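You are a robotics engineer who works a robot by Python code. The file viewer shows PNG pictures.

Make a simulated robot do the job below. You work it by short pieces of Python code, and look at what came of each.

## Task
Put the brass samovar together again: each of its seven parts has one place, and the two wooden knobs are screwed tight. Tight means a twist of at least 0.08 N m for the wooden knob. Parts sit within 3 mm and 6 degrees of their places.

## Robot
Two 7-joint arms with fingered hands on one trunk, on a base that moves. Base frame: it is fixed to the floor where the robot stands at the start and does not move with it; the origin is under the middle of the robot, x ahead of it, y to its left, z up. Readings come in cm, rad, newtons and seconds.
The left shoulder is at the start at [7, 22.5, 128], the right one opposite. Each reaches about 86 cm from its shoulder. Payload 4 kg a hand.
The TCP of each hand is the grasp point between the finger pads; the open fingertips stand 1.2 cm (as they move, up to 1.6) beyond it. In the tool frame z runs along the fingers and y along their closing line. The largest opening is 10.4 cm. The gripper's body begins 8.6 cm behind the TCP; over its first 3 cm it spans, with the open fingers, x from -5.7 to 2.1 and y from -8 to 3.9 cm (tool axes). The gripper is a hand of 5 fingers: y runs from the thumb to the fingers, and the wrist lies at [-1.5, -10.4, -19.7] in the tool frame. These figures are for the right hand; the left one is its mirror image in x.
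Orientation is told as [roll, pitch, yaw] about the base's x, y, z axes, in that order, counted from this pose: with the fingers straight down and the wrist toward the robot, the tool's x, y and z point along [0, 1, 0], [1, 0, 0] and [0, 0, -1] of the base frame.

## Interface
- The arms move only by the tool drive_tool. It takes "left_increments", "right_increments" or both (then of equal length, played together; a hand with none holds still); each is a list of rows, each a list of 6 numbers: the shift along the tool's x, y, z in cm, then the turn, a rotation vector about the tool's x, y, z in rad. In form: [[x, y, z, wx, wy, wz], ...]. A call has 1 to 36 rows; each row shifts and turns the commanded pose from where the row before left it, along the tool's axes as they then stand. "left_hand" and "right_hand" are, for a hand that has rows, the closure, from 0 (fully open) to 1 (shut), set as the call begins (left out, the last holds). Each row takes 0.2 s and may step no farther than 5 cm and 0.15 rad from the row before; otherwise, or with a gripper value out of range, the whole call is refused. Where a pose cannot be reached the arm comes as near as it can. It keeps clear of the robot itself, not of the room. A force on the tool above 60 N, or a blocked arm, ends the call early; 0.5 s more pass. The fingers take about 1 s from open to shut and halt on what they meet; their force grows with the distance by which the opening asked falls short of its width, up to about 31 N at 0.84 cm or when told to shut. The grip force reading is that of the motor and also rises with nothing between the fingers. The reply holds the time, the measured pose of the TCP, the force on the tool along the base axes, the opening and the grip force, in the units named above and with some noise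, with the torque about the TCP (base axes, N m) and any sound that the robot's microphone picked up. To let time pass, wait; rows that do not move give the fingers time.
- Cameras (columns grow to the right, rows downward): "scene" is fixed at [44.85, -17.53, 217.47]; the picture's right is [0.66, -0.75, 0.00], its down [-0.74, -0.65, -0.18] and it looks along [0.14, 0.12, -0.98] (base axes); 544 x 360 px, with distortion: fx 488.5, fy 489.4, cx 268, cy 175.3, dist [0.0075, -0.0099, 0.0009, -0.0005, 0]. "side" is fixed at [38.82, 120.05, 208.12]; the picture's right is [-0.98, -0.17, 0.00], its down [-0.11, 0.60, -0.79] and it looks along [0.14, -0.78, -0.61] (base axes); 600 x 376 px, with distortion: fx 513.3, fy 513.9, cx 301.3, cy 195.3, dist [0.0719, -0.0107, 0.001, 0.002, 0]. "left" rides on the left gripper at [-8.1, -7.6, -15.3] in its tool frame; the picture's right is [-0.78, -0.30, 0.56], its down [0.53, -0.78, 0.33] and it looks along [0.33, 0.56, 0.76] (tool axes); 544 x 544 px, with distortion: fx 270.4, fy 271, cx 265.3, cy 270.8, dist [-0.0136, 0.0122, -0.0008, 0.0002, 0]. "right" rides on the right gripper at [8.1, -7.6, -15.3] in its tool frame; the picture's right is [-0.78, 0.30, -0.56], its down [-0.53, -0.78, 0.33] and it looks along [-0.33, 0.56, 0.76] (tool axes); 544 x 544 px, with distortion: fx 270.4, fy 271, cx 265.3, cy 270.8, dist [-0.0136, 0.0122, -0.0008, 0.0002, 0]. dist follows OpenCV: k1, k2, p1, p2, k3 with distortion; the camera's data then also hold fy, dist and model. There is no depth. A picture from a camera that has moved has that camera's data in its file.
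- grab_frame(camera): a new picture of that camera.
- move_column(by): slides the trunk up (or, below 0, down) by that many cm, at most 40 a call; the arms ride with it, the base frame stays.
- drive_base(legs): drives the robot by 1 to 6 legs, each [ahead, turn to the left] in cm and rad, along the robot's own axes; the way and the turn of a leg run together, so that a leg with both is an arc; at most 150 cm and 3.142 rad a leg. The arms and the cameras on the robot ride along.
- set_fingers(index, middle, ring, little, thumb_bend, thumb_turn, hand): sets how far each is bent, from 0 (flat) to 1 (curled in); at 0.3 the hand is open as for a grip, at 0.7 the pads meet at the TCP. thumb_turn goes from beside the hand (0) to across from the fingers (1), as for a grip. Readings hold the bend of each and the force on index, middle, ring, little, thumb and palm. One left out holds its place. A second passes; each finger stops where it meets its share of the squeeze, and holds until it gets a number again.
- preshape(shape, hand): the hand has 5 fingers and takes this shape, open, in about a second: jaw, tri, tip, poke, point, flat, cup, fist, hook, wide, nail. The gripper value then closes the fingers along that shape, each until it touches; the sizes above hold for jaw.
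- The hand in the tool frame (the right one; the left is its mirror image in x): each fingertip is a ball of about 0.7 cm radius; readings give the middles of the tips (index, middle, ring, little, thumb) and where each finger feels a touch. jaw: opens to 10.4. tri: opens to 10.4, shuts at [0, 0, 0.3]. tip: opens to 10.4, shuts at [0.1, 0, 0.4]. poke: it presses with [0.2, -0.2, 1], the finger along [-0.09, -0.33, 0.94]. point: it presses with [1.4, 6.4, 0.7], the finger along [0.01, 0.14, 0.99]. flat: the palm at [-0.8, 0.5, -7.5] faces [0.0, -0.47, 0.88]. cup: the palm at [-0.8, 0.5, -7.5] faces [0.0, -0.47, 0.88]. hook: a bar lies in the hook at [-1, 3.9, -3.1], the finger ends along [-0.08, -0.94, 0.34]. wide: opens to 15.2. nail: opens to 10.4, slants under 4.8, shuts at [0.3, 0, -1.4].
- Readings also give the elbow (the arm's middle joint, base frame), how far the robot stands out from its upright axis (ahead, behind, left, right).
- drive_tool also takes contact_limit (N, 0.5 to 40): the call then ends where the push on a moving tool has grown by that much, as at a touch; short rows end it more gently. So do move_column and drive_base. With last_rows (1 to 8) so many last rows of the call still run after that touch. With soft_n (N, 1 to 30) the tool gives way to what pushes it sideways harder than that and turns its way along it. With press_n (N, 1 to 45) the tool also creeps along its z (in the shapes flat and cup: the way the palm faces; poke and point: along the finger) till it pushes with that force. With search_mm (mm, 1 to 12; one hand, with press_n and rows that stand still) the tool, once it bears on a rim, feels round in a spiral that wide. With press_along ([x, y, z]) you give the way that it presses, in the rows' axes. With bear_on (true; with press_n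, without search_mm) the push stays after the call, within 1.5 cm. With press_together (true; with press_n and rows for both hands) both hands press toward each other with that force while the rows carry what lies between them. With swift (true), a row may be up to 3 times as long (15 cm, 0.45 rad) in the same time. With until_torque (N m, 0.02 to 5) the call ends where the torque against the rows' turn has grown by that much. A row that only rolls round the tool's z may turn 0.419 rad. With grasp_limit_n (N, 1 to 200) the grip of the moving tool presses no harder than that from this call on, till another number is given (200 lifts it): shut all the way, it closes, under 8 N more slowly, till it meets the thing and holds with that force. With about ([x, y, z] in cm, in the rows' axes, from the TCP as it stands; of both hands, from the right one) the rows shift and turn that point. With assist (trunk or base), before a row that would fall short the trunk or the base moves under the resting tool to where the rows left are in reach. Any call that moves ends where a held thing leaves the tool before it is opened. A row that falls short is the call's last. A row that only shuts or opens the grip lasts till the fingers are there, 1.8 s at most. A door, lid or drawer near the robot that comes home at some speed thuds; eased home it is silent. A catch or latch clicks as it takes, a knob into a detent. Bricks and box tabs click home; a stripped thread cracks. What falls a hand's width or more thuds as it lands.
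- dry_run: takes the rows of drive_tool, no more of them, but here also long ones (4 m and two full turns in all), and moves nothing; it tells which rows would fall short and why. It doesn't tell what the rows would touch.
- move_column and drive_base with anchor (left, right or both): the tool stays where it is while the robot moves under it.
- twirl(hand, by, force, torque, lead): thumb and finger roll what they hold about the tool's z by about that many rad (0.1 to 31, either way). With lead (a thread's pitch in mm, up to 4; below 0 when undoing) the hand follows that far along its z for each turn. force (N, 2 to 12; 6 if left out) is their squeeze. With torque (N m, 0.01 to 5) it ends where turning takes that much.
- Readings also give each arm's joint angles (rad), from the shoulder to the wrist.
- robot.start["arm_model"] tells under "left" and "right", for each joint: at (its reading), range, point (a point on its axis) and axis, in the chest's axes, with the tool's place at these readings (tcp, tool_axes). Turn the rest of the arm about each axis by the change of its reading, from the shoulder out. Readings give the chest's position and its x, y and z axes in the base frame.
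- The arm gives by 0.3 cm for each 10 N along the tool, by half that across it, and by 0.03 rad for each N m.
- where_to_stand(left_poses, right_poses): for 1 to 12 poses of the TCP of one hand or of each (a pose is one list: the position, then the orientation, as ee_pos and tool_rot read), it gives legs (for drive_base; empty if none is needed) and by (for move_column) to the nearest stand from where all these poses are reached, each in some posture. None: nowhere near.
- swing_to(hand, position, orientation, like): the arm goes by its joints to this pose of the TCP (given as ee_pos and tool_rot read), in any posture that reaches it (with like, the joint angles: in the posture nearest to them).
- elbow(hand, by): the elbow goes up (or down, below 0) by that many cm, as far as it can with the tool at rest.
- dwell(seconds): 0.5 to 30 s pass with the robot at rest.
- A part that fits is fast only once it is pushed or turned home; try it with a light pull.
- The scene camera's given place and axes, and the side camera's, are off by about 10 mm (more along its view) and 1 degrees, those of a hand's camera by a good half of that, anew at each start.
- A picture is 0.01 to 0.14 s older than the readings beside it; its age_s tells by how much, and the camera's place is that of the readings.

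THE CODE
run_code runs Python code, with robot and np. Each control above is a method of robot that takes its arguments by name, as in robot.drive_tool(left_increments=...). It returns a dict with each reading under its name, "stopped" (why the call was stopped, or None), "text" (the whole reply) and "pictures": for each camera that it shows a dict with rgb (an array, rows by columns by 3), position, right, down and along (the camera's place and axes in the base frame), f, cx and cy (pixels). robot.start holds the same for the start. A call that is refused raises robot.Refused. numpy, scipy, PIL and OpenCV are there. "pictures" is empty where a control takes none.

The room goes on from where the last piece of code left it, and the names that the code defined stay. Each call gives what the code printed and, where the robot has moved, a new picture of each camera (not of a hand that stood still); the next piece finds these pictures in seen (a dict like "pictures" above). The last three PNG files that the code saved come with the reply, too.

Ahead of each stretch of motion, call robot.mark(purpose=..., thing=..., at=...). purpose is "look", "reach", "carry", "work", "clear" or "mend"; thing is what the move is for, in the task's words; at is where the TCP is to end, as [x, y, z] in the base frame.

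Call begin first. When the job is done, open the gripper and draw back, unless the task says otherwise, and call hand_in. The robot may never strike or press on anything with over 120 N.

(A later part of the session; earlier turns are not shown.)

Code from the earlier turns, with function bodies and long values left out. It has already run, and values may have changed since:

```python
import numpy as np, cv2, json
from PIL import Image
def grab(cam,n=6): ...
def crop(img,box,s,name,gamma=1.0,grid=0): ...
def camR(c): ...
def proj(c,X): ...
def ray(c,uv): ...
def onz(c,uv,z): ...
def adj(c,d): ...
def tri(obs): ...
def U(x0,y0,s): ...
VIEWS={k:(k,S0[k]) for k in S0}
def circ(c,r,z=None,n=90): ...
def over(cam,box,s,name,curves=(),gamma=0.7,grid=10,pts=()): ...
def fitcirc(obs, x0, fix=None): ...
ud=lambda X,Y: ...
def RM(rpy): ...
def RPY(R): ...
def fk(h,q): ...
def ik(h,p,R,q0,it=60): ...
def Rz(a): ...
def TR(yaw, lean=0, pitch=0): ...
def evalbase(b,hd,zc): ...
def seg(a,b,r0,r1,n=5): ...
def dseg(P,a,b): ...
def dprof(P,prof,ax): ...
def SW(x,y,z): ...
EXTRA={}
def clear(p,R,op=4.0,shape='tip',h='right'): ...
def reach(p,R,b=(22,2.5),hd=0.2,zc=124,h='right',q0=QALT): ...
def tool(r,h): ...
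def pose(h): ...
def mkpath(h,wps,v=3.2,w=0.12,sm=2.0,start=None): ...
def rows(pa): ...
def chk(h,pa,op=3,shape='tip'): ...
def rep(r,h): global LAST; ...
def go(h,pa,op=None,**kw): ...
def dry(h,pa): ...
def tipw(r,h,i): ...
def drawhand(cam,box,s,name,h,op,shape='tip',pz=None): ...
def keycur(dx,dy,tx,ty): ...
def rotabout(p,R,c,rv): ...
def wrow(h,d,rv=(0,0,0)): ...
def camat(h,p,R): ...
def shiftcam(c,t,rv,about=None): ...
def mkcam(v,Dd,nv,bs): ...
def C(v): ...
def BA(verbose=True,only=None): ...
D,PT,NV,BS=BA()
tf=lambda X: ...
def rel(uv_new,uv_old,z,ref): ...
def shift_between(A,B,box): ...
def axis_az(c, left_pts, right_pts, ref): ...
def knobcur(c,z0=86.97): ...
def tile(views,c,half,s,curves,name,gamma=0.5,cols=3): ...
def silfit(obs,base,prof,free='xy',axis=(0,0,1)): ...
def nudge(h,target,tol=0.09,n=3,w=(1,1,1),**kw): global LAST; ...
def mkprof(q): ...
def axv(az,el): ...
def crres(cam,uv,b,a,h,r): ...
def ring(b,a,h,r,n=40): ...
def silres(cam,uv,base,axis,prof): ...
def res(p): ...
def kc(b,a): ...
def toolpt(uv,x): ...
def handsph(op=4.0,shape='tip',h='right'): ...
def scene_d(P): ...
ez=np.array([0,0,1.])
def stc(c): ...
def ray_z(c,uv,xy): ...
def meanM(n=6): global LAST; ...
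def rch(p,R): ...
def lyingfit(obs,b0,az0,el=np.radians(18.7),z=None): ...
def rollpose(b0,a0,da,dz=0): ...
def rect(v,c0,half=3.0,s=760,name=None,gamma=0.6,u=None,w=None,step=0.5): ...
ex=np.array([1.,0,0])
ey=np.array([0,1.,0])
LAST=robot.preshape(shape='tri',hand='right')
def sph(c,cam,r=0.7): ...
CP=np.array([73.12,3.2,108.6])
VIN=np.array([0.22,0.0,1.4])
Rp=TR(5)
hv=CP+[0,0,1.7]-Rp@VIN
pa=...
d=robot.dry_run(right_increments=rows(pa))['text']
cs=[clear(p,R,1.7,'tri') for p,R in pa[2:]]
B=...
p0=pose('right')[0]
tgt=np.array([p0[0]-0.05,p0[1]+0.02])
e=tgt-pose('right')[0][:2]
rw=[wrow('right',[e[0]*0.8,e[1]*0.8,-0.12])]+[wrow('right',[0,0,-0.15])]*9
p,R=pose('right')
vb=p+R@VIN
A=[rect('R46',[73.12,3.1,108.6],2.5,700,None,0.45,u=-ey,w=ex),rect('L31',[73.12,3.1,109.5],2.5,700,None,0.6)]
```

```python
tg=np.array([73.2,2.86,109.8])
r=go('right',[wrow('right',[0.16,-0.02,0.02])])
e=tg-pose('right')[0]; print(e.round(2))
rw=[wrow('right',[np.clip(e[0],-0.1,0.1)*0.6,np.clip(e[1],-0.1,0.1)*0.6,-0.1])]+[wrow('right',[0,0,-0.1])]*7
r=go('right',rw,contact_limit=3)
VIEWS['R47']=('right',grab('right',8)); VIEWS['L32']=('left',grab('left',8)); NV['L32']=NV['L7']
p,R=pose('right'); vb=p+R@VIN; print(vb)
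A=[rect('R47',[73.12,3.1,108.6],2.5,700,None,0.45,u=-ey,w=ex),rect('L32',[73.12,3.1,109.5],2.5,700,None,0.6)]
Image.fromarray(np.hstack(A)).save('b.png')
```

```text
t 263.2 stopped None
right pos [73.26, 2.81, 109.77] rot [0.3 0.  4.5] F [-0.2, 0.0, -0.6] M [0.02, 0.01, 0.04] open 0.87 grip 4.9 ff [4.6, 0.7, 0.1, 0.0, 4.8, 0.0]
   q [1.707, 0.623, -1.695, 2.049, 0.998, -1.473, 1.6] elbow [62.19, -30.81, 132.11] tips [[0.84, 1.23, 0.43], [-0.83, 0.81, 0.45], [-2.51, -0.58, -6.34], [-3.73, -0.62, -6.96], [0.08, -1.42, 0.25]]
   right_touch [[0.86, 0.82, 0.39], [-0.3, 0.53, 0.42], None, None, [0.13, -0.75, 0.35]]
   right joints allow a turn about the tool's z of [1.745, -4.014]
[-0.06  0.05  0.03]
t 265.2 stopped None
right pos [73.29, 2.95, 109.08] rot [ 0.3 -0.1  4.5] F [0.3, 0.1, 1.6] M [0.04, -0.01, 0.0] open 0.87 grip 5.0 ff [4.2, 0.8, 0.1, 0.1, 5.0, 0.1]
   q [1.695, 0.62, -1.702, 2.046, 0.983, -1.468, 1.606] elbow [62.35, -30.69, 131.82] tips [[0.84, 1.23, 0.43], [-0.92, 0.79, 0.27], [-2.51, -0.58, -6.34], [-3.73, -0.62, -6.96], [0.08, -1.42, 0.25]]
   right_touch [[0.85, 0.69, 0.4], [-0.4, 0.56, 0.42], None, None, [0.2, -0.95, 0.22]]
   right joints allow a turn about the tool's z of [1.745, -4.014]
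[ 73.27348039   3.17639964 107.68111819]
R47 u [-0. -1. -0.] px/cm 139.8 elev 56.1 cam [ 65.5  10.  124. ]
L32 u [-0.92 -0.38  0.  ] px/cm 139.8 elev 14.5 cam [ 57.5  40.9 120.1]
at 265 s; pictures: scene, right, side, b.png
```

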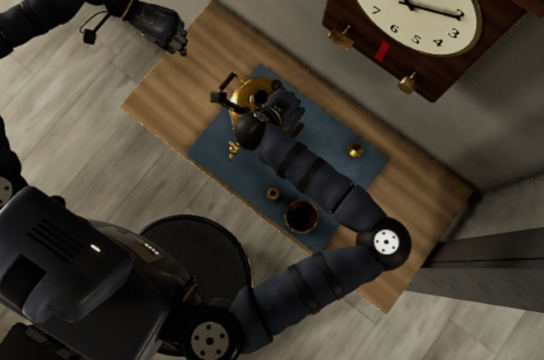

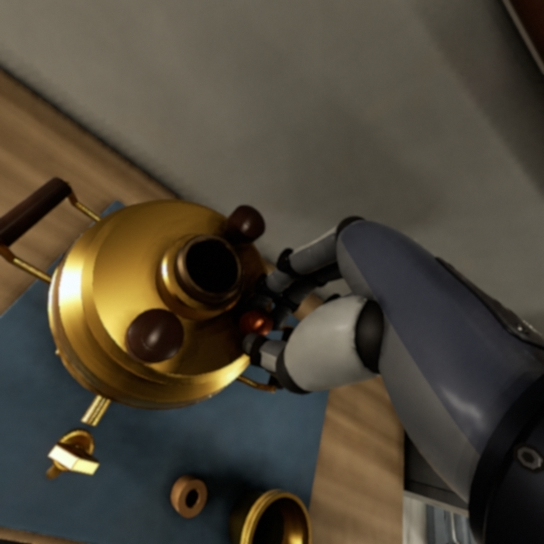

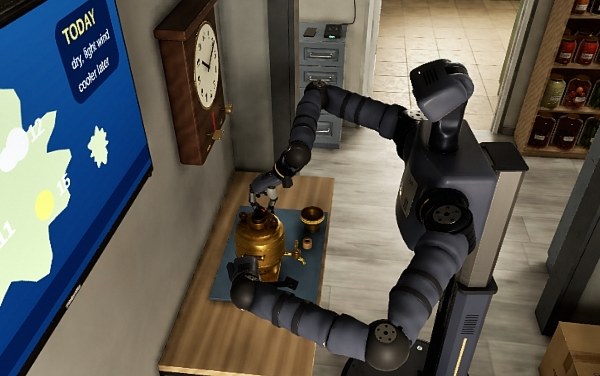

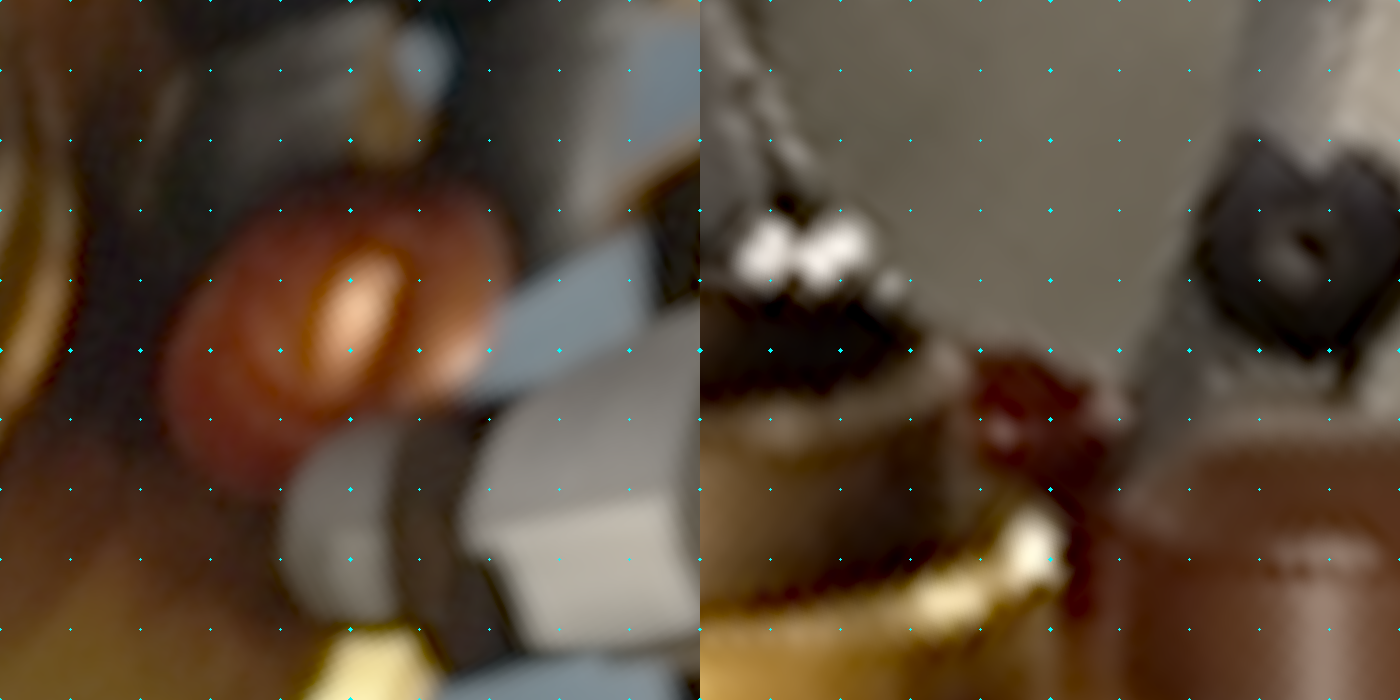

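```python
robot.mark(purpose="work",thing="copper vent cap",at=[73.25,2.95,108.9])
r=go('right',[[0]*6]*7,op=0,grasp_limit_n=8,press_n=6)
print(r['text'][-500:])
VIEWS['R48']=('right',grab('right',8)); VIEWS['L33']=('left',grab('left',8)); NV['L33']=NV['L7']
A=[rect('R48',[73.12,3.1,108.6],2.5,700,None,0.45,u=-ey,w=ex),rect('L33',[73.12,3.1,109.5],2.5,700,None,0.6)]
Image.fromarray(np.hstack(A)).save('b.png')
```

```text
t 266.8 stopped None
right pos [73.23, 2.92, 109.05] rot [0.1 0.  5. ] F [1.1, -0.3, 5.9] M [0.04, -0.01, -0.03] open 0.84 grip 8.4 ff [8.8, 1.3, 0.1, 0.1, 8.5, 0.0]
   q [1.691, 0.621, -1.7, 2.044, 0.983, -1.463, 1.595] elbow [62.22, -30.29, 131.95] tips [[0.84, 1.23, 0.43], [-0.88, 0.77, 0.32], [-2.49, -0.42, -6.53], [-3.65, -0.51, -7.05], [0.08, -1.42, 0.25]]
   left_mean force [-0.01, 0.06, 0.02]
   right_mean force [0.08, 0.0, 5.21]
   right_touch [[0.74, 0.86, 0.58], [-0.32, 0.51, 0.33], None, None, [0.17, -1.03, 0.47]]
   right joints allow a turn about the tool's z of [1.745, -4.014]
_touch: [[0.74, 0.86, 0.58], [-0.32, 0.51, 0.33], -, -, [0.17, -1.03, 0.47]]
right_joint angles: [1.691, 0.621, -1.7, 2.044, 0.983, -1.463, 1.595]
right_elbow: [62.22, -30.29, 131.95]
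right joints allow a turn about the tool's z of: [1.745, -4.014]
trunk travel left (down, up): [-78.1, 15.9]
robot x, y, heading: [19.84, 2.21, 0.195]
stands out: [60.2, 27.0, 56.6, 46.7]
chest position: [20.11, 2.02, 128.64]
chest axes: [[0.9805, 0.1966, 0.0005], [-0.1966, 0.9805, -0.0001], [-0.0005, 0.0001, 1.0]]
R48 u [-0. -1. -0.] px/cm 139.8 elev 55.9 cam [ 65.3   9.9 123.9]
L33 u [-0.92 -0.38  0.  ] px/cm 139.8 elev 14.7 cam [ 57.4  40.8 120.2]
at 267 s; pictures: scene, side, b.png
```

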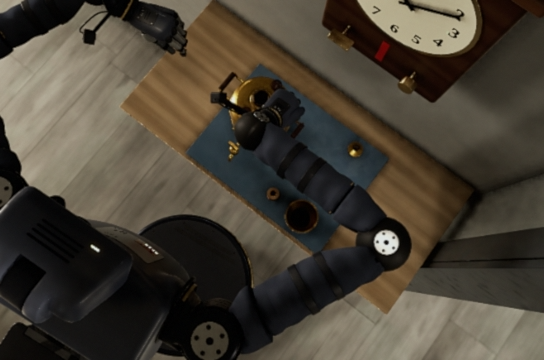

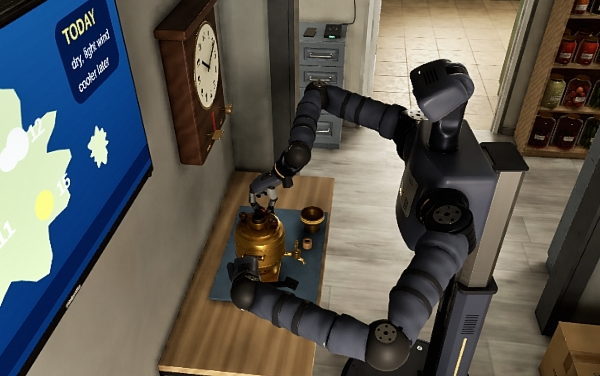

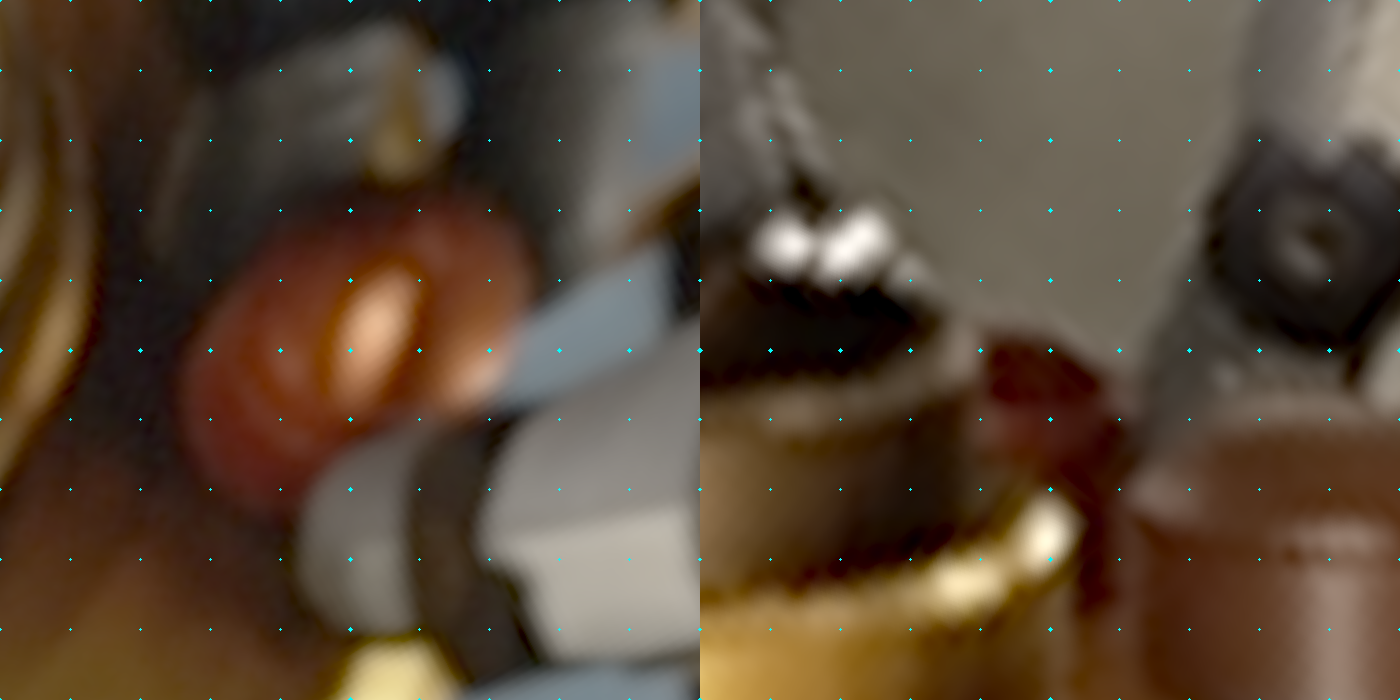

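```python
CC=np.array([85.6,-15.38,86.97])
L=[]
for v in VIEWS:
    try: c=C(v)
    except Exception as e: continue
    d=CC+[0,0,1.5]-c['position']; uv=proj(c,CC+[0,0,1.5])[0]; H,W=c['rgb'].shape[:2]
    if d@c['along']>0 and 8<uv[0]<W-8 and 8<uv[1]<H-8 and np.linalg.norm(d)<52:
        L.append((float(round(np.linalg.norm(d),1)),round(np.degrees(np.arcsin(-d[2]/np.linalg.norm(d)))),round(np.degrees(np.arctan2(d[1],d[0]))),v))
L.sort(); print(L)
vs=[l[3] for l in L if l[1]<62 and l[3]!='right'][:20]
A=[]
for v in vs:
    a=rect(v,CC+[0,0,1.5],3.0,300,None,0.5); cv2.putText(a,v,(4,14),0,0.5,(255,255,0),1); A.append(a)
while len(A)%5: A.append(np.zeros_like(A[0]))
Image.fromarray(np.vstack([np.hstack(A[i:i+5]) for i in range(0,len(A),5)])).save('b.png')
```

```text
[(19.2, 55, -34, 'R14'), (19.2, 55, -34, 'R15'), (19.4, 54, -35, 'R13'), (20.7, 53, -45, 'R29'), (20.7, 53, -45, 'R30'), (23.2, 58, -44, 'R28'), (23.6, 45, -12, 'R31'), (24.7, 62, -31, 'R12'), (24.9, 68, -23, 'R16'), (26.6, 36, 12, 'R7'), (26.6, 36, 12, 'R8'), (27.2, 34, 0, 'R4'), (27.4, 35, 0, 'R3'), (27.5, 6, -32, 'R32'), (27.7, 6, -28, 'R34'), (27.7, 6, -28, 'R35'), (27.8, 6, -28, 'R33'), (28.5, 40, 12, 'R9'), (28.6, 57, 0, 'R36'), (29.7, 40, 1, 'R5'), (37.7, 51, 2, 'R2'), (37.7, 53, -2, 'R6'), (39.0, 29, 0, 'L2'), (39.0, 29, 0, 'L3'), (39.4, 56, 2, 'Rc'), (42.0, 32, 2, 'L1'), (45.5, 19, -39, 'R42'), (45.6, 19, -39, 'R44'), (45.7, 19, -39, 'R43'), (46.4, 21, -39, 'R41'), (47.6, 41, -23, 'L4'), (48.0, 48, -51, 'R48'), (48.1, 48, -52, 'R47'), (48.5, 47, -47, 'R11'), (48.5, 48, -51, 'R46'), (49.9, 50, -51, 'R45')]
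R14 u [-0.56 -0.83  0.  ] px/cm 49.8 elev 54.5 cam [ 76.4  -9.1 104.1]
R15 u [-0.56 -0.83  0.  ] px/cm 49.8 elev 54.5 cam [ 76.4  -9.1 104.1]
R13 u [-0.58 -0.81  0.  ] px/cm 49.8 elev 54.4 cam [ 76.4  -8.8 104.2]
R29 u [-0.71 -0.7   0.  ] px/cm 49.8 elev 53.2 cam [ 76.9  -6.5 105.1]
R30 u [-0.71 -0.7   0.  ] px/cm 49.8 elev 53.2 cam [ 76.9  -6.5 105.1]
R28 u [-0.7  -0.71  0.  ] px/cm 49.8 elev 57.9 cam [ 76.8  -6.8 108.2]
R31 u [-0.21 -0.98  0.  ] px/cm 49.8 elev 45.2 cam [ 69.3 -12.  105.2]
R7 u [ 0.21 -0.98  0.  ] px/cm 49.8 elev 35.7 cam [ 64.5 -19.9 104. ]
R8 u [ 0.2  -0.98  0.  ] px/cm 49.8 elev 35.8 cam [ 64.5 -19.7 104. ]
R4 u [ 0. -1.  0.] px/cm 49.8 elev 34.4 cam [ 63.2 -15.5 103.8]
R3 u [ 0. -1.  0.] px/cm 49.8 elev 34.7 cam [ 63.1 -15.5 104.1]
R32 u [-0.53 -0.85  0.  ] px/cm 49.8 elev 6.4 cam [62.5 -0.9 91.5]
R34 u [-0.48 -0.88  0.  ] px/cm 49.8 elev 5.6 cam [61.3 -2.2 91.2]
R35 u [-0.48 -0.88  0.  ] px/cm 49.8 elev 5.6 cam [61.3 -2.2 91.2]
R33 u [-0.47 -0.88  0.  ] px/cm 49.8 elev 6.0 cam [61.3 -2.3 91.4]
R9 u [ 0.2  -0.98  0.  ] px/cm 49.8 elev 40.5 cam [ 64.4 -19.8 107. ]
R36 u [ 0.01 -1.    0.  ] px/cm 49.8 elev 56.5 cam [ 69.8 -15.5 112.3]
R5 u [ 0.02 -1.    0.  ] px/cm 49.8 elev 40.3 cam [ 63.  -15.9 107.7]
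R2 u [ 0.04 -1.    0.  ] px/cm 49.8 elev 50.9 cam [ 61.8 -16.4 117.8]
R6 u [-0.04 -1.    0.  ] px/cm 49.8 elev 52.9 cam [ 62.9 -14.5 118.5]
at 267 s; pictures: b.png
```

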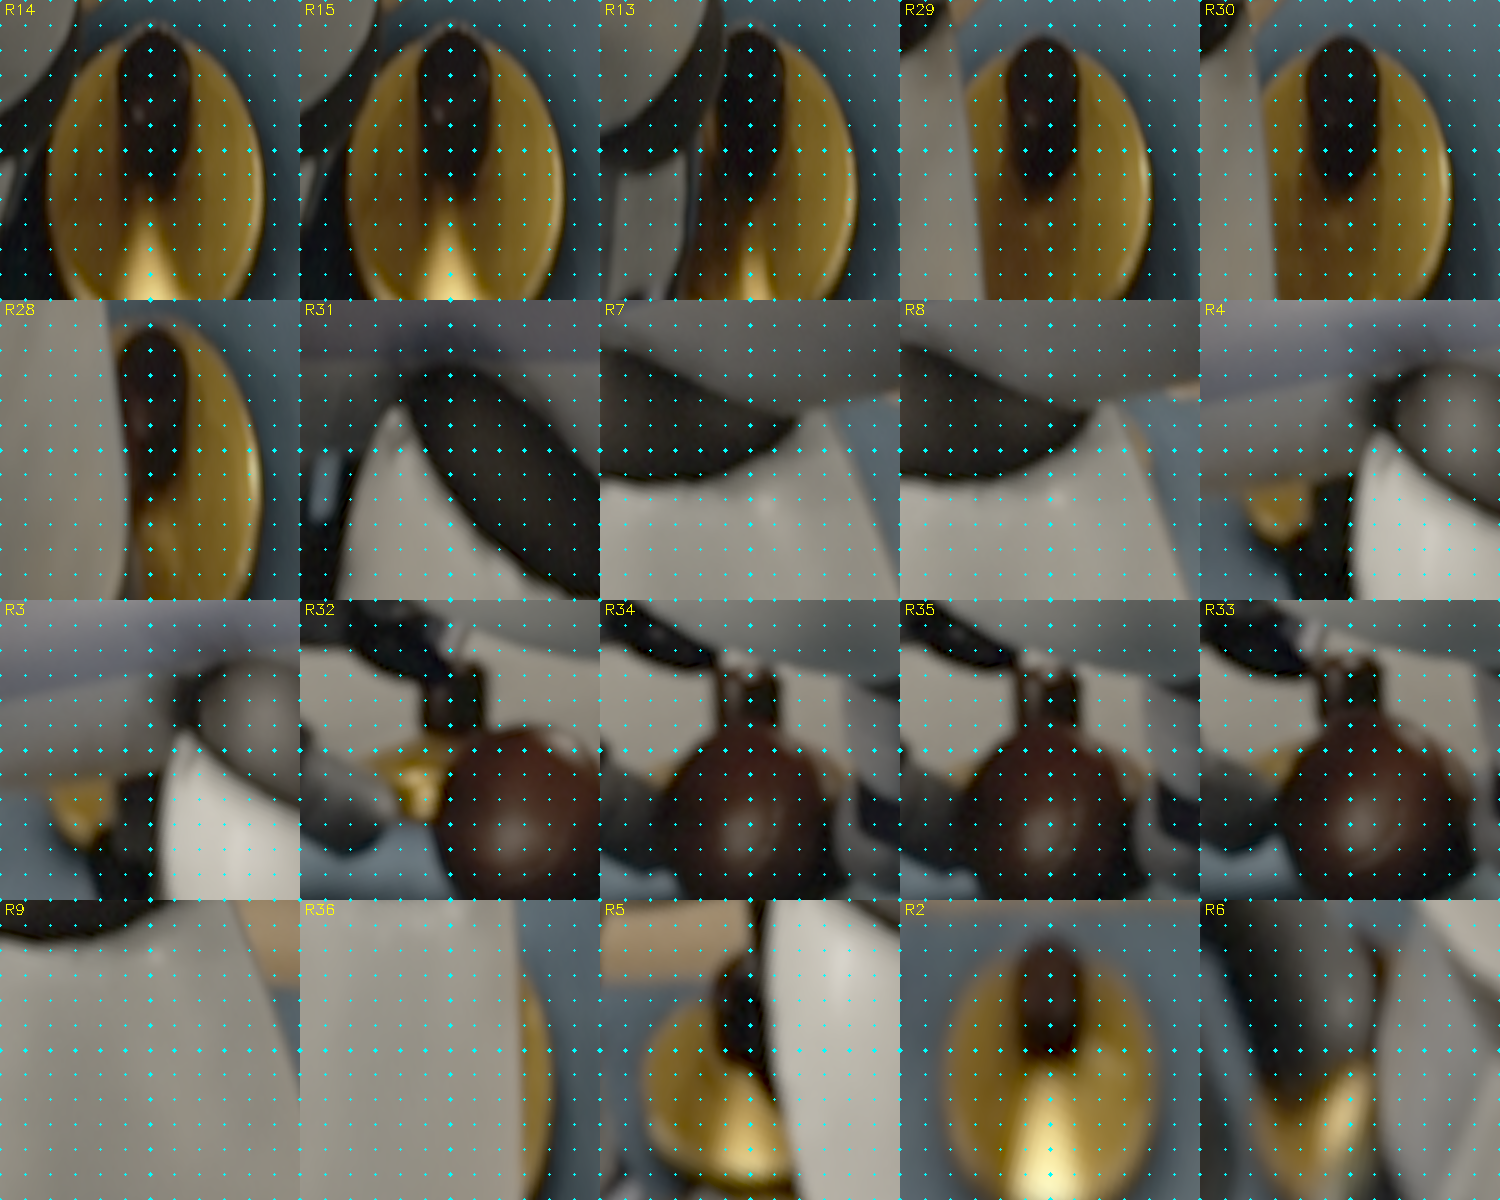

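```python
import io,contextlib
A=[]
for v in ['R42','R44','R41','L2','L1','R32']:
    a=rect(v,CC+[0,0,1.5],3.0,500,None,0.5); cv2.putText(a,v,(4,14),0,0.5,(255,255,0),1); A.append(a)
Image.fromarray(np.vstack([np.hstack(A[i:i+3]) for i in range(0,len(A),3)])).save('b.png')
```

```text
R42 u [-0.63 -0.78  0.  ] px/cm 83.2 elev 18.8 cam [ 52.   11.6 103.2]
R44 u [-0.63 -0.78  0.  ] px/cm 83.2 elev 19.0 cam [ 51.9  11.6 103.3]
R41 u [-0.62 -0.78  0.  ] px/cm 83.2 elev 21.4 cam [ 51.9  11.6 105.4]
L2 u [ 0.01 -1.    0.  ] px/cm 83.2 elev 29.3 cam [ 51.6 -15.6 107.6]
L1 u [ 0.03 -1.    0.  ] px/cm 83.2 elev 32.2 cam [ 50.1 -16.4 110.8]
R32 u [-0.53 -0.85  0.  ] px/cm 83.2 elev 6.4 cam [62.5 -0.9 91.5]
at 267 s; pictures: b.png
```

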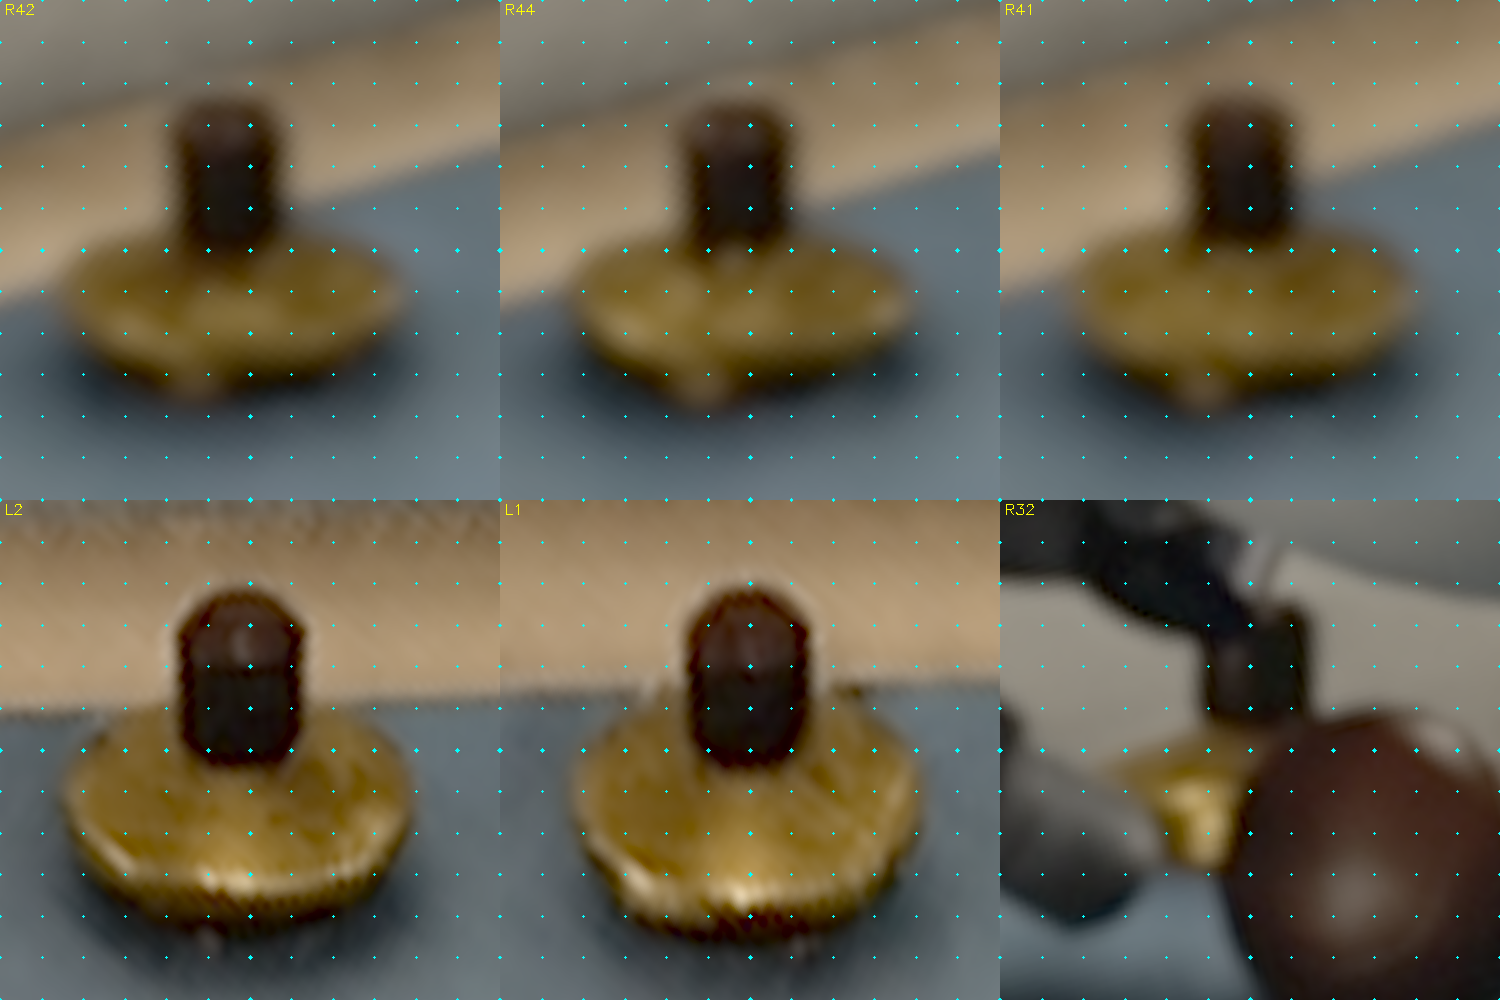

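```python
EXTRA['vent']=lambda P: np.maximum(np.hypot(P[:,0]-73.2,P[:,1]-3.15)-0.9,P[:,2]-109.5)
CC=np.array([85.6,-15.4,86.97]); Rc_=TR(40); tc=np.array([85.6,-15.4,89.55])-Rc_@np.array([0,0.12,0.37])
p0,R0_=pose('right')
pa=mkpath('right',[(p0+[0,0,2.2],None,1.0),(np.array([75.0,-1.5,112.2]),TR(10)),(np.array([80.5,-9.5,107.5]),TR(25)),(tc+[-0.5,0.5,8.0],Rc_),(tc+[0,0,2.6],Rc_,1.8)],v=3.2,w=0.12,sm=2.0); pa=[pa[0],pa[0]]+pa
chk('right',pa[5:],2.8,'tri')
d=robot.dry_run(right_increments=rows(pa))['text']; print(d)
cs=[clear(p,R,2.8,'tri') for p,R in pa[5:]]
if 'every row is in reach' in d and min(min(c['body'],c['clock'],c['wall'],c['handle'],c['knobB']) for c in cs)>1.0:
    robot.mark(purpose="reach",thing="chimney cap",at=tc.round(1).tolist())
    r=go('right',pa,op=2.8); print(tc)
    VIEWS['R49']=('right',grab('right',8)); VIEWS['L34']=('left',grab('left',8)); NV['L34']=NV['L7']; VIEWS['sc11']=('scene',grab('scene',8)); VIEWS['sd11']=('side',grab('side',8))
    A=[rect('R49',[85.6,-15.4,87.85],3.0,500,None,0.5,u=-ey,w=ex),rect('R49',[85.6,-15.4,90.05],3.0,500,None,0.5,u=-ey,w=ex),rect('L34',[73.12,3.1,109.5],3.0,500,None,0.6)]
    Image.fromarray(np.hstack(A)).save('b.png')
    rect('sc11',[73.5,8,109.0],8.0,700,'c.png',0.7,u=-ey,w=ex,step=1.0)
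```

```text
13 rows; clearance {'body': 1.8, 'handle': 4.7, 'tap': 15.0, 'wall': 6.4, 'clock': 9.1, 'door': 18.7, 'table': 4.5, 'crown': 15.3, 'cap': 1.7, 'key': 11.6, 'knobB': 1.9, 'stand': 21.2, 'knobA': 3.7, 'vent': 0.6}
every row is in reach
right fingertips at the last pose, as now bent (base frame): [[85.7, -14.2, 91.9], [86.5, -15.9, 92.0], [86.7, -17.8, 98.8], [87.3, -18.8, 99.4], [84.3, -16.5, 92.0]]
t 272.1 stopped None
right pos [85.42, -15.59, 92.27] rot [ 0.1  0.  39.5] F [-0.6, 0.2, 0.2] M [0.02, -0.01, -0.01] open 2.84 grip 0.0 ff [0.1, 0.0, 0.0, 0.0, 0.0, 0.1]
   q [1.379, 0.984, -1.806, 1.485, 1.45, -0.525, 0.066] elbow [55.89, -40.84, 124.17] tips [[0.76, 2.09, 0.44], [-0.89, 2.07, 0.41], [-2.56, -0.71, -5.45], [-3.69, -0.85, -6.12], [-0.01, -2.18, 0.34]]
   right joints allow a turn about the tool's z of [0.0, 0.0]
   heard snap
[ 85.50807467 -15.47713451  89.92      ]
R49 u [-0. -1. -0.] px/cm 83.2 elev 61.0 cam [ 75.  -14.2 107.1]
R49 u [-0. -1. -0.] px/cm 83.2 elev 58.0 cam [ 75.  -14.2 107.1]
L34 u [-0.92 -0.38  0.  ] px/cm 83.2 elev 14.6 cam [ 57.4  40.9 120.1]
sc11 u [-0. -1. -0.] px/cm 43.7 elev 70.4 cam [ 45.4 -18.2 217.3]
at 272 s; pictures: scene, right, side, b.png, c.png
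```

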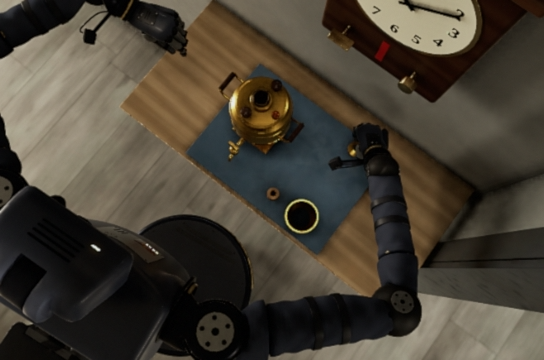

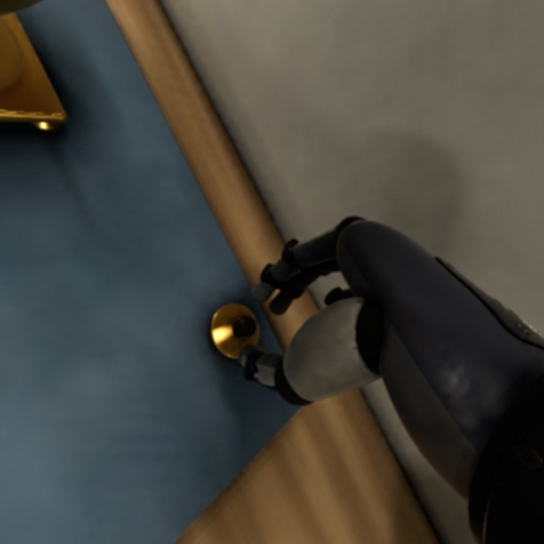

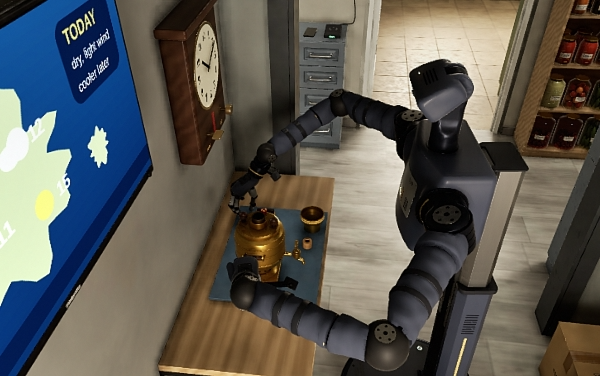

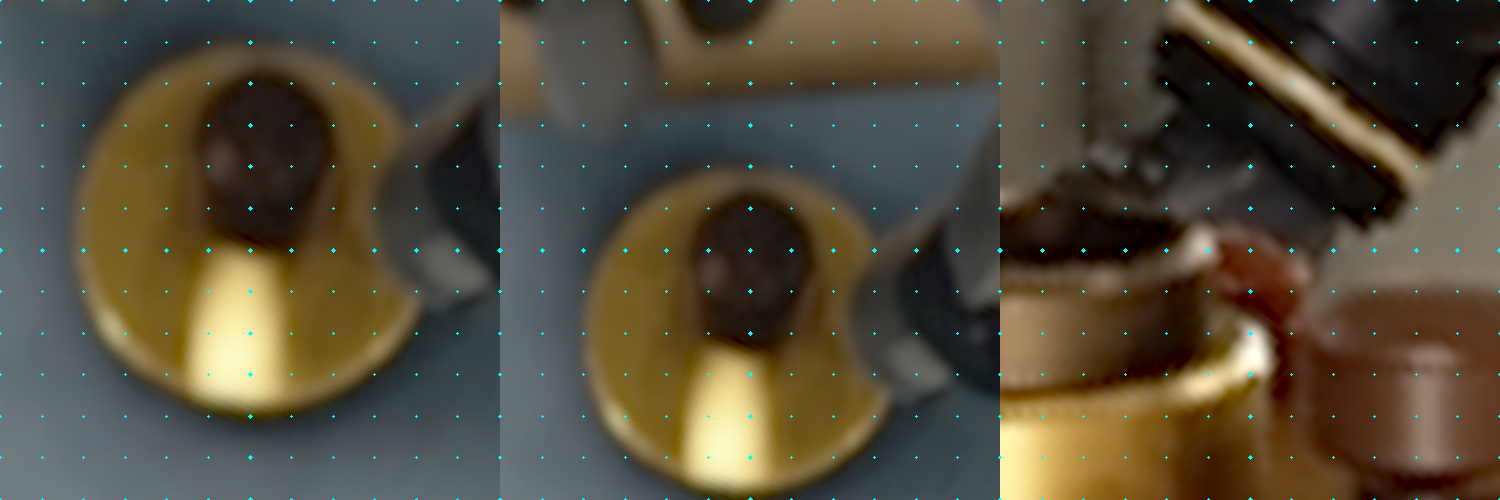

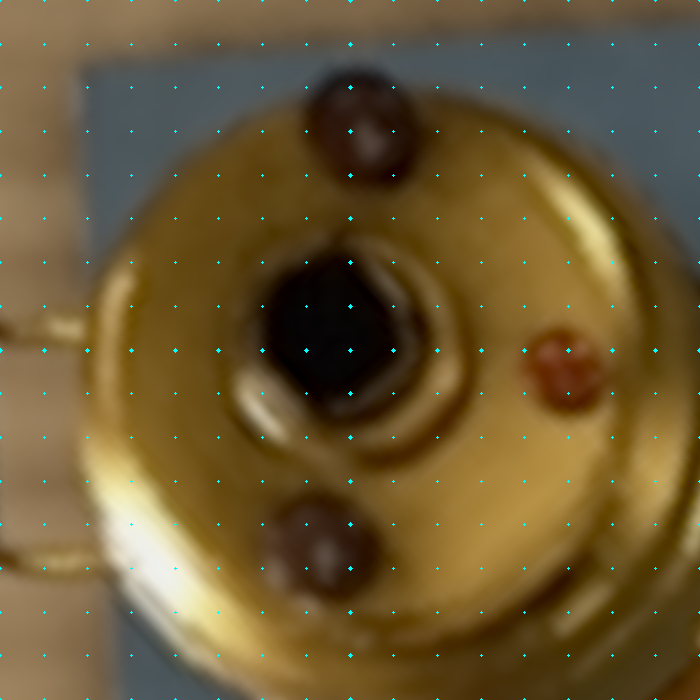

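```python
tc=np.array([85.58,-15.5,89.92])
d=tc-pose('right')[0]
r=go('right',[wrow('right',d*f) for f in (0.35,0.3,0.2,0.15)],op=2.2,contact_limit=3)
VIEWS['R50']=('right',grab('right',8))
T=[tipw(LAST,'right',i) for i in (0,1,4)]; print(np.round(T,2))
A=[rect('R50',[85.7,-15.42,89.55],3.0,700,None,0.5,u=-ey,w=ex),rect('R50',[85.7,-15.42,90.05],3.0,700,None,0.5,u=-ey,w=ex)]
Image.fromarray(np.hstack(A)).save('b.png')
```

```text
t 273.5 stopped None
right pos [85.53, -15.54, 90.01] rot [ 0.1  0.  39.5] F [0.4, -1.0, 0.4] M [-0.02, -0.03, -0.02] open 2.25 grip 0.0 ff [0.1, 0.0, 0.1, 0.0, 0.1, 0.1]
   q [1.33, 0.96, -1.805, 1.442, 1.449, -0.483, 0.049] elbow [55.73, -40.14, 123.23] tips [[0.75, 1.77, 0.4], [-0.87, 1.79, 0.41], [-2.56, -0.71, -5.45], [-3.56, -0.79, -6.04], [-0.02, -1.91, 0.24]]
   right joints allow a turn about the tool's z of [0.0, 0.0]
[[ 86.42 -13.83  89.61]
 [ 87.46 -15.07  89.6 ]
 [ 84.07 -16.77  89.77]]
R50 u [-0. -1. -0.] px/cm 116.5 elev 55.0 cam [ 75.  -14.2 104.9]
R50 u [-0. -1. -0.] px/cm 116.5 elev 54.1 cam [ 75.  -14.2 104.9]
at 273 s; pictures: scene, right, side, b.png
```

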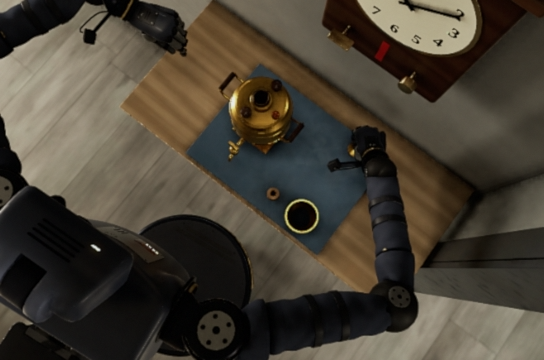

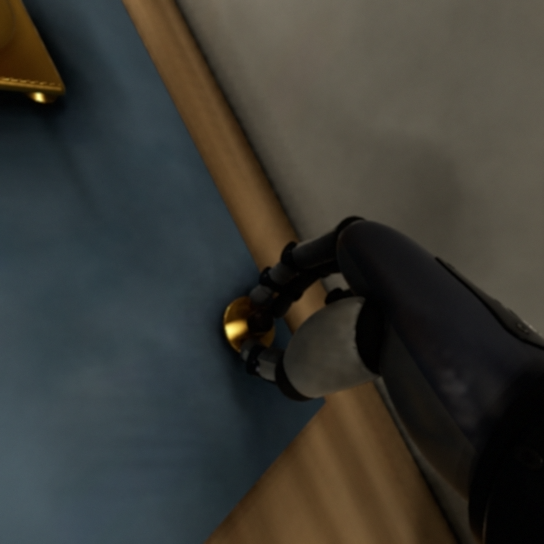

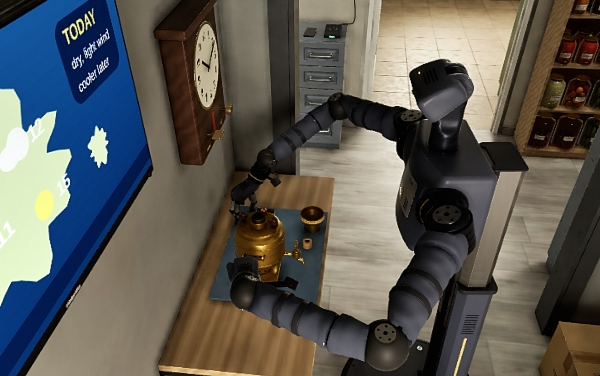

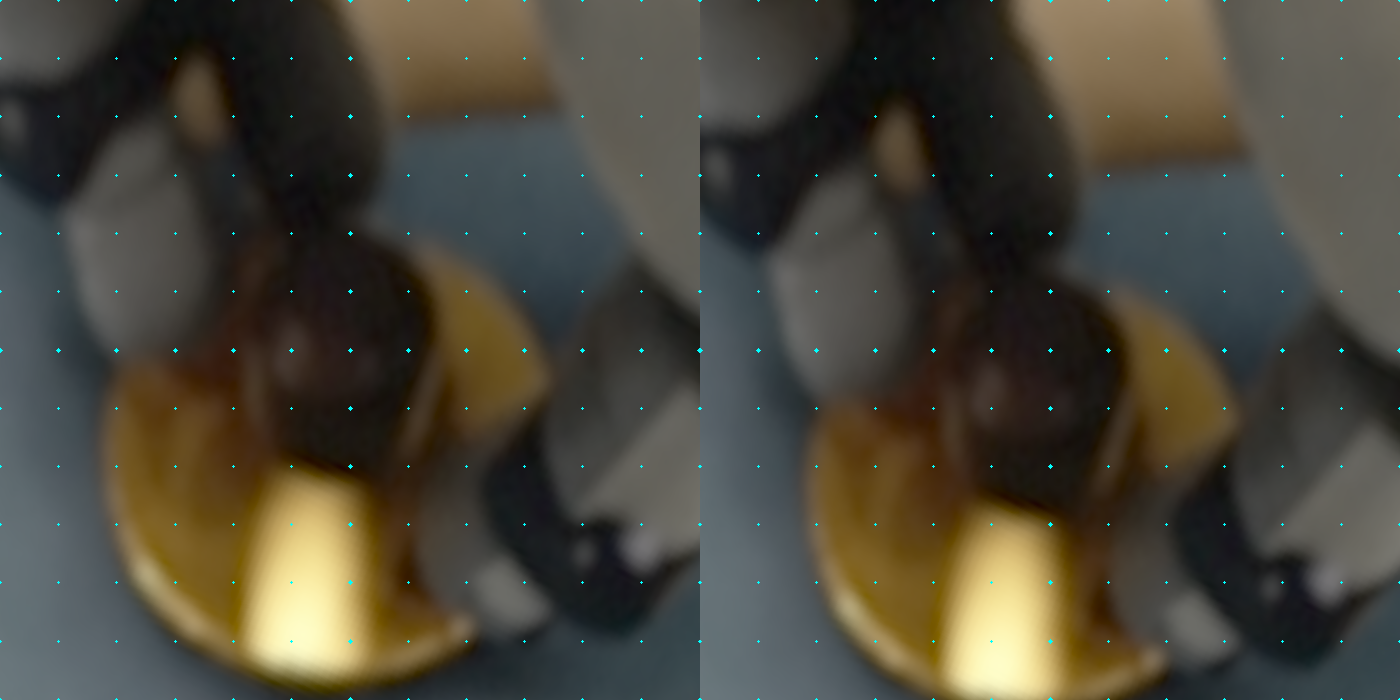

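```python
r=go('right',[wrow('right',[0,0,-0.15]),[0]*6,[0]*6,[0]*6,[0]*6],op=0,grasp_limit_n=6)
VIEWS['R51']=('right',grab('right',8))
T=[tipw(LAST,'right',i) for i in (0,1,4)]; print(np.round(T,2))
A=[rect('R51',[85.7,-15.42,89.55],3.0,700,None,0.5,u=-ey,w=ex),rect('R51',[85.7,-15.42,87.9],3.0,700,None,0.5,u=-ey,w=ex)]
Image.fromarray(np.hstack(A)).save('b.png')
```

```text
t 274.9 stopped None
right pos [85.44, -15.59, 89.83] rot [ 0.1  0.  39.5] F [0.3, -0.4, 0.0] M [0.03, 0.01, 0.03] open 1.02 grip 4.4 ff [2.3, 2.5, 0.0, 0.0, 4.2, 0.0]
   q [1.326, 0.958, -1.805, 1.438, 1.447, -0.482, 0.049] elbow [55.99, -40.17, 123.1] tips [[0.93, 1.05, 0.41], [-0.96, 0.98, 0.39], [-2.52, -0.74, -5.88], [-3.6, -0.79, -6.48], [-0.01, -1.43, 0.3]]
   left_mean force [0.01, 0.06, -0.09]
   right_mean force [0.61, 0.16, 0.34]
   right_touch [[0.58, 0.56, 0.41], [-0.58, 0.63, 0.6], None, None, [-0.13, -0.83, 0.32]]
   right joints allow a turn about the tool's z of [0.0, 0.0]
[[ 85.66 -14.2   89.42]
 [ 86.81 -15.71  89.44]
 [ 84.34 -16.51  89.53]]
R51 u [-0. -1. -0.] px/cm 116.5 elev 54.1 cam [ 74.8 -14.2 104.7]
R51 u [-0. -1. -0.] px/cm 116.5 elev 56.9 cam [ 74.8 -14.2 104.7]
at 275 s; pictures: scene, right, side, b.png
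```

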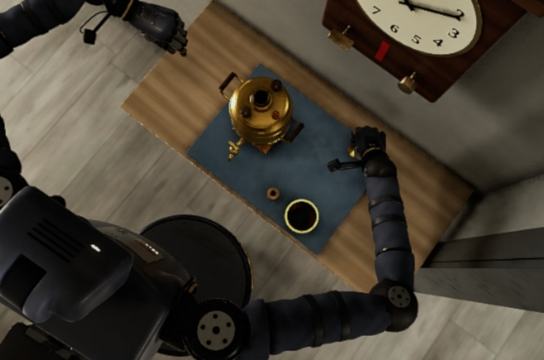

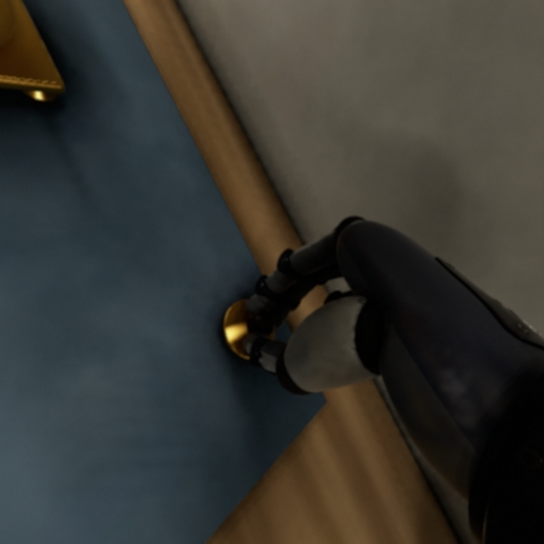

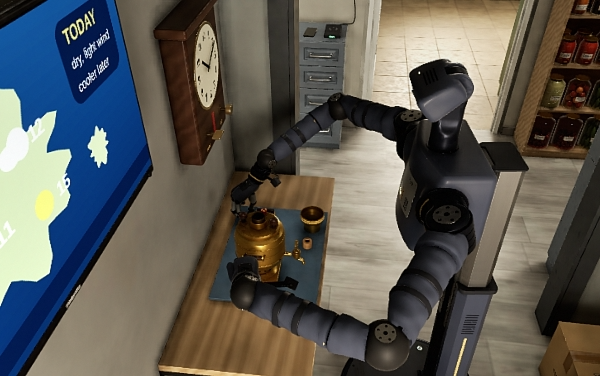

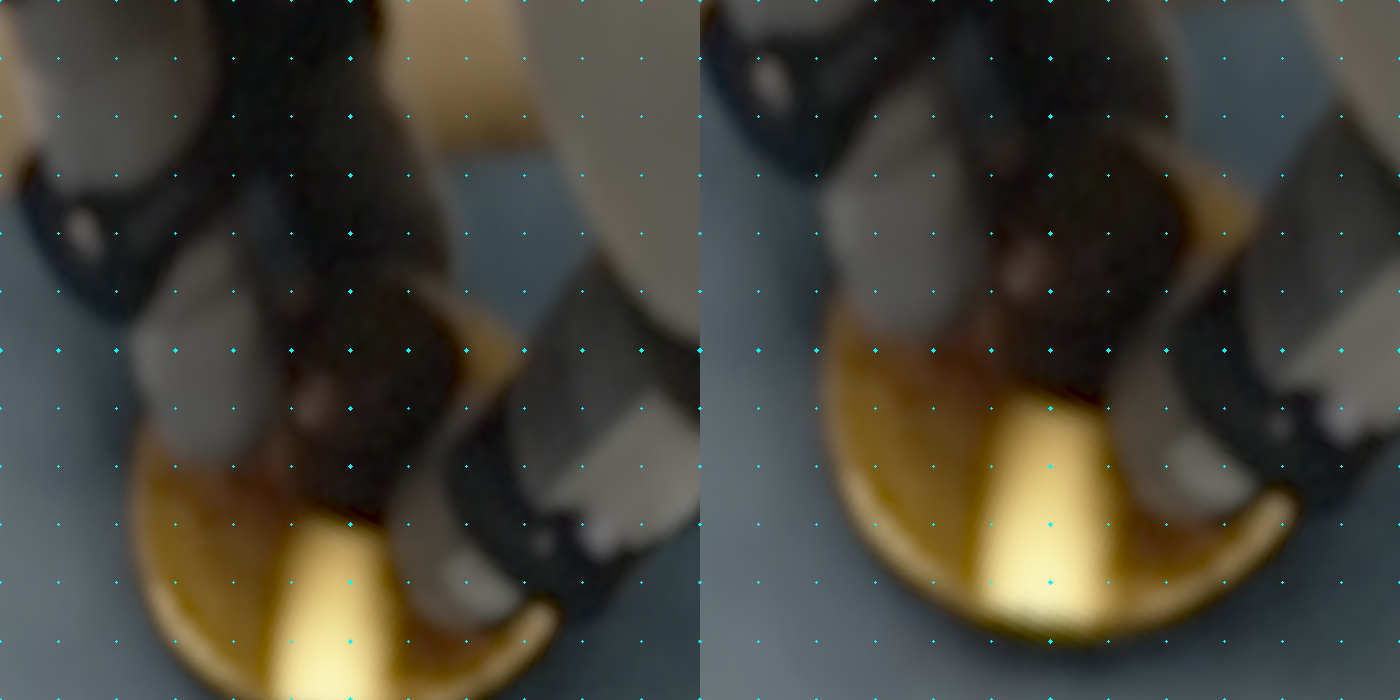

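```python
stC=LAST; CIN=np.array([0,-0.02,2.78]); CH=np.array([73.52,8.02,110.8])
EXTRA.pop('cap',None)
Rp=TR(72); hv=CH+[0,0,1.0]-Rp@CIN
p0,R0_=pose('right')
pa=mkpath('right',[(p0+[0,0,1.5],None,0.7),(np.array([80.5,-13.0,102.0]),TR(48)),(np.array([76.0,-7.0,114.5]),TR(60)),(np.array([73.8,3.5,115.6]),TR(69)),(hv,Rp,1.2)],v=2.2,w=0.1,sm=2.5)
chk('right',pa[2:],1.4,'tri')
d=robot.dry_run(right_increments=rows(pa))['text']; print(d)
cs=[clear(p,R,1.4,'tri') for p,R in pa[2:]]
cc=[min(min(v) for k,v in scene_d(ring(p+R@CIN,ez,0,2.1)).items() if k in('body','handle','knobA','knobB','vent')) for p,R in pa[2:]]; print(np.round(cc,1))
if 'every row is in reach' in d and min(min(c['body'],c['clock'],c['wall'],c['handle'],c['knobB']) for c in cs)>2.0 and min(cc)>0.7:
    robot.mark(purpose="carry",thing="chimney cap",at=[73.5,8.0,112.9])
    r=go('right',pa,op=0,grasp_limit_n=8); print(hv)
    VIEWS['R52']=('right',grab('right',8)); VIEWS['L35']=('left',grab('left',8)); NV['L35']=NV['L7']
    p,R=pose('right'); print(p+R@CIN)
    A=[rect('R52',[73.5,8.0,111.5],4.0,750,None,0.6),rect('L35',[73.5,8.0,111.5],4.0,750,None,0.6)]
    Image.fromarray(np.hstack(A)).save('b.png')
    A=[rect('R52',[73.5,8.0,110.8],4.0,750,None,0.6,u=-ey,w=ex),rect('R52',[73.5,8.0,112.7],4.0,750,None,0.6,u=-ey,w=ex)]
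    Image.fromarray(np.hstack(A)).save('c.png')
```

```text
24 rows; clearance {'body': 2.6, 'handle': 5.6, 'tap': 18.2, 'wall': 6.4, 'clock': 7.1, 'door': 18.6, 'table': 2.3, 'crown': 13.5, 'key': 15.0, 'knobB': 2.6, 'stand': 19.5, 'knobA': 2.6, 'vent': 4.0}
every row is in reach
right fingertips at the last pose, as now bent (base frame): [[73.0, 9.4, 114.1], [74.7, 8.8, 114.1], [75.7, 6.7, 120.4], [76.7, 6.2, 121.1], [73.1, 6.8, 114.2]]
[18.7 18.3 17.4 16.2 14.4 12.7 11.1  9.6  7.9  6.5  5.3  4.9  5.2  6.
  6.7  4.9  2.8  2.9  2.8  1.9  1.7  1.4  1.2  1.   1. ]
t 280.6 stopped None
right pos [73.55, 8.13, 114.55] rot [ 0.  -0.2 71.9] F [0.0, 0.4, 0.1] M [-0.03, 0.04, 0.01] open 0.85 grip 8.5 ff [7.3, 4.1, 0.1, 0.1, 7.6, 0.0]
   q [1.73, 0.66, -1.609, 1.765, 1.669, -0.956, 0.056] elbow [61.47, -31.83, 132.65] tips [[0.79, 1.16, 0.38], [-0.9, 0.8, 0.21], [-2.55, -0.31, -6.57], [-3.68, -0.45, -7.05], [-0.03, -1.27, 0.29]]
   right_touch [[0.6, 0.66, 0.42], [-0.54, 0.59, 0.25], None, None, [-0.05, -0.74, 0.28]]
   right joints allow a turn about the tool's z of [3.316, -2.618]
[ 73.52618034   8.03902113 114.58      ]
[ 73.54637874   8.11891667 111.76995251]
R52 u [ 0.43 -0.9   0.  ] px/cm 93.6 elev 59.7 cam [ 64.1   3.5 129.3]
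L35 u [-0.9  -0.44  0.  ] px/cm 93.6 elev 13.3 cam [ 57.4  40.9 120.1]
R52 u [-0. -1. -0.] px/cm 93.6 elev 60.7 cam [ 64.1   3.5 129.3]
R52 u [-0. -1. -0.] px/cm 93.6 elev 58.0 cam [ 64.1   3.5 129.3]
at 281 s; pictures: scene, right, side, b.png, c.png
```

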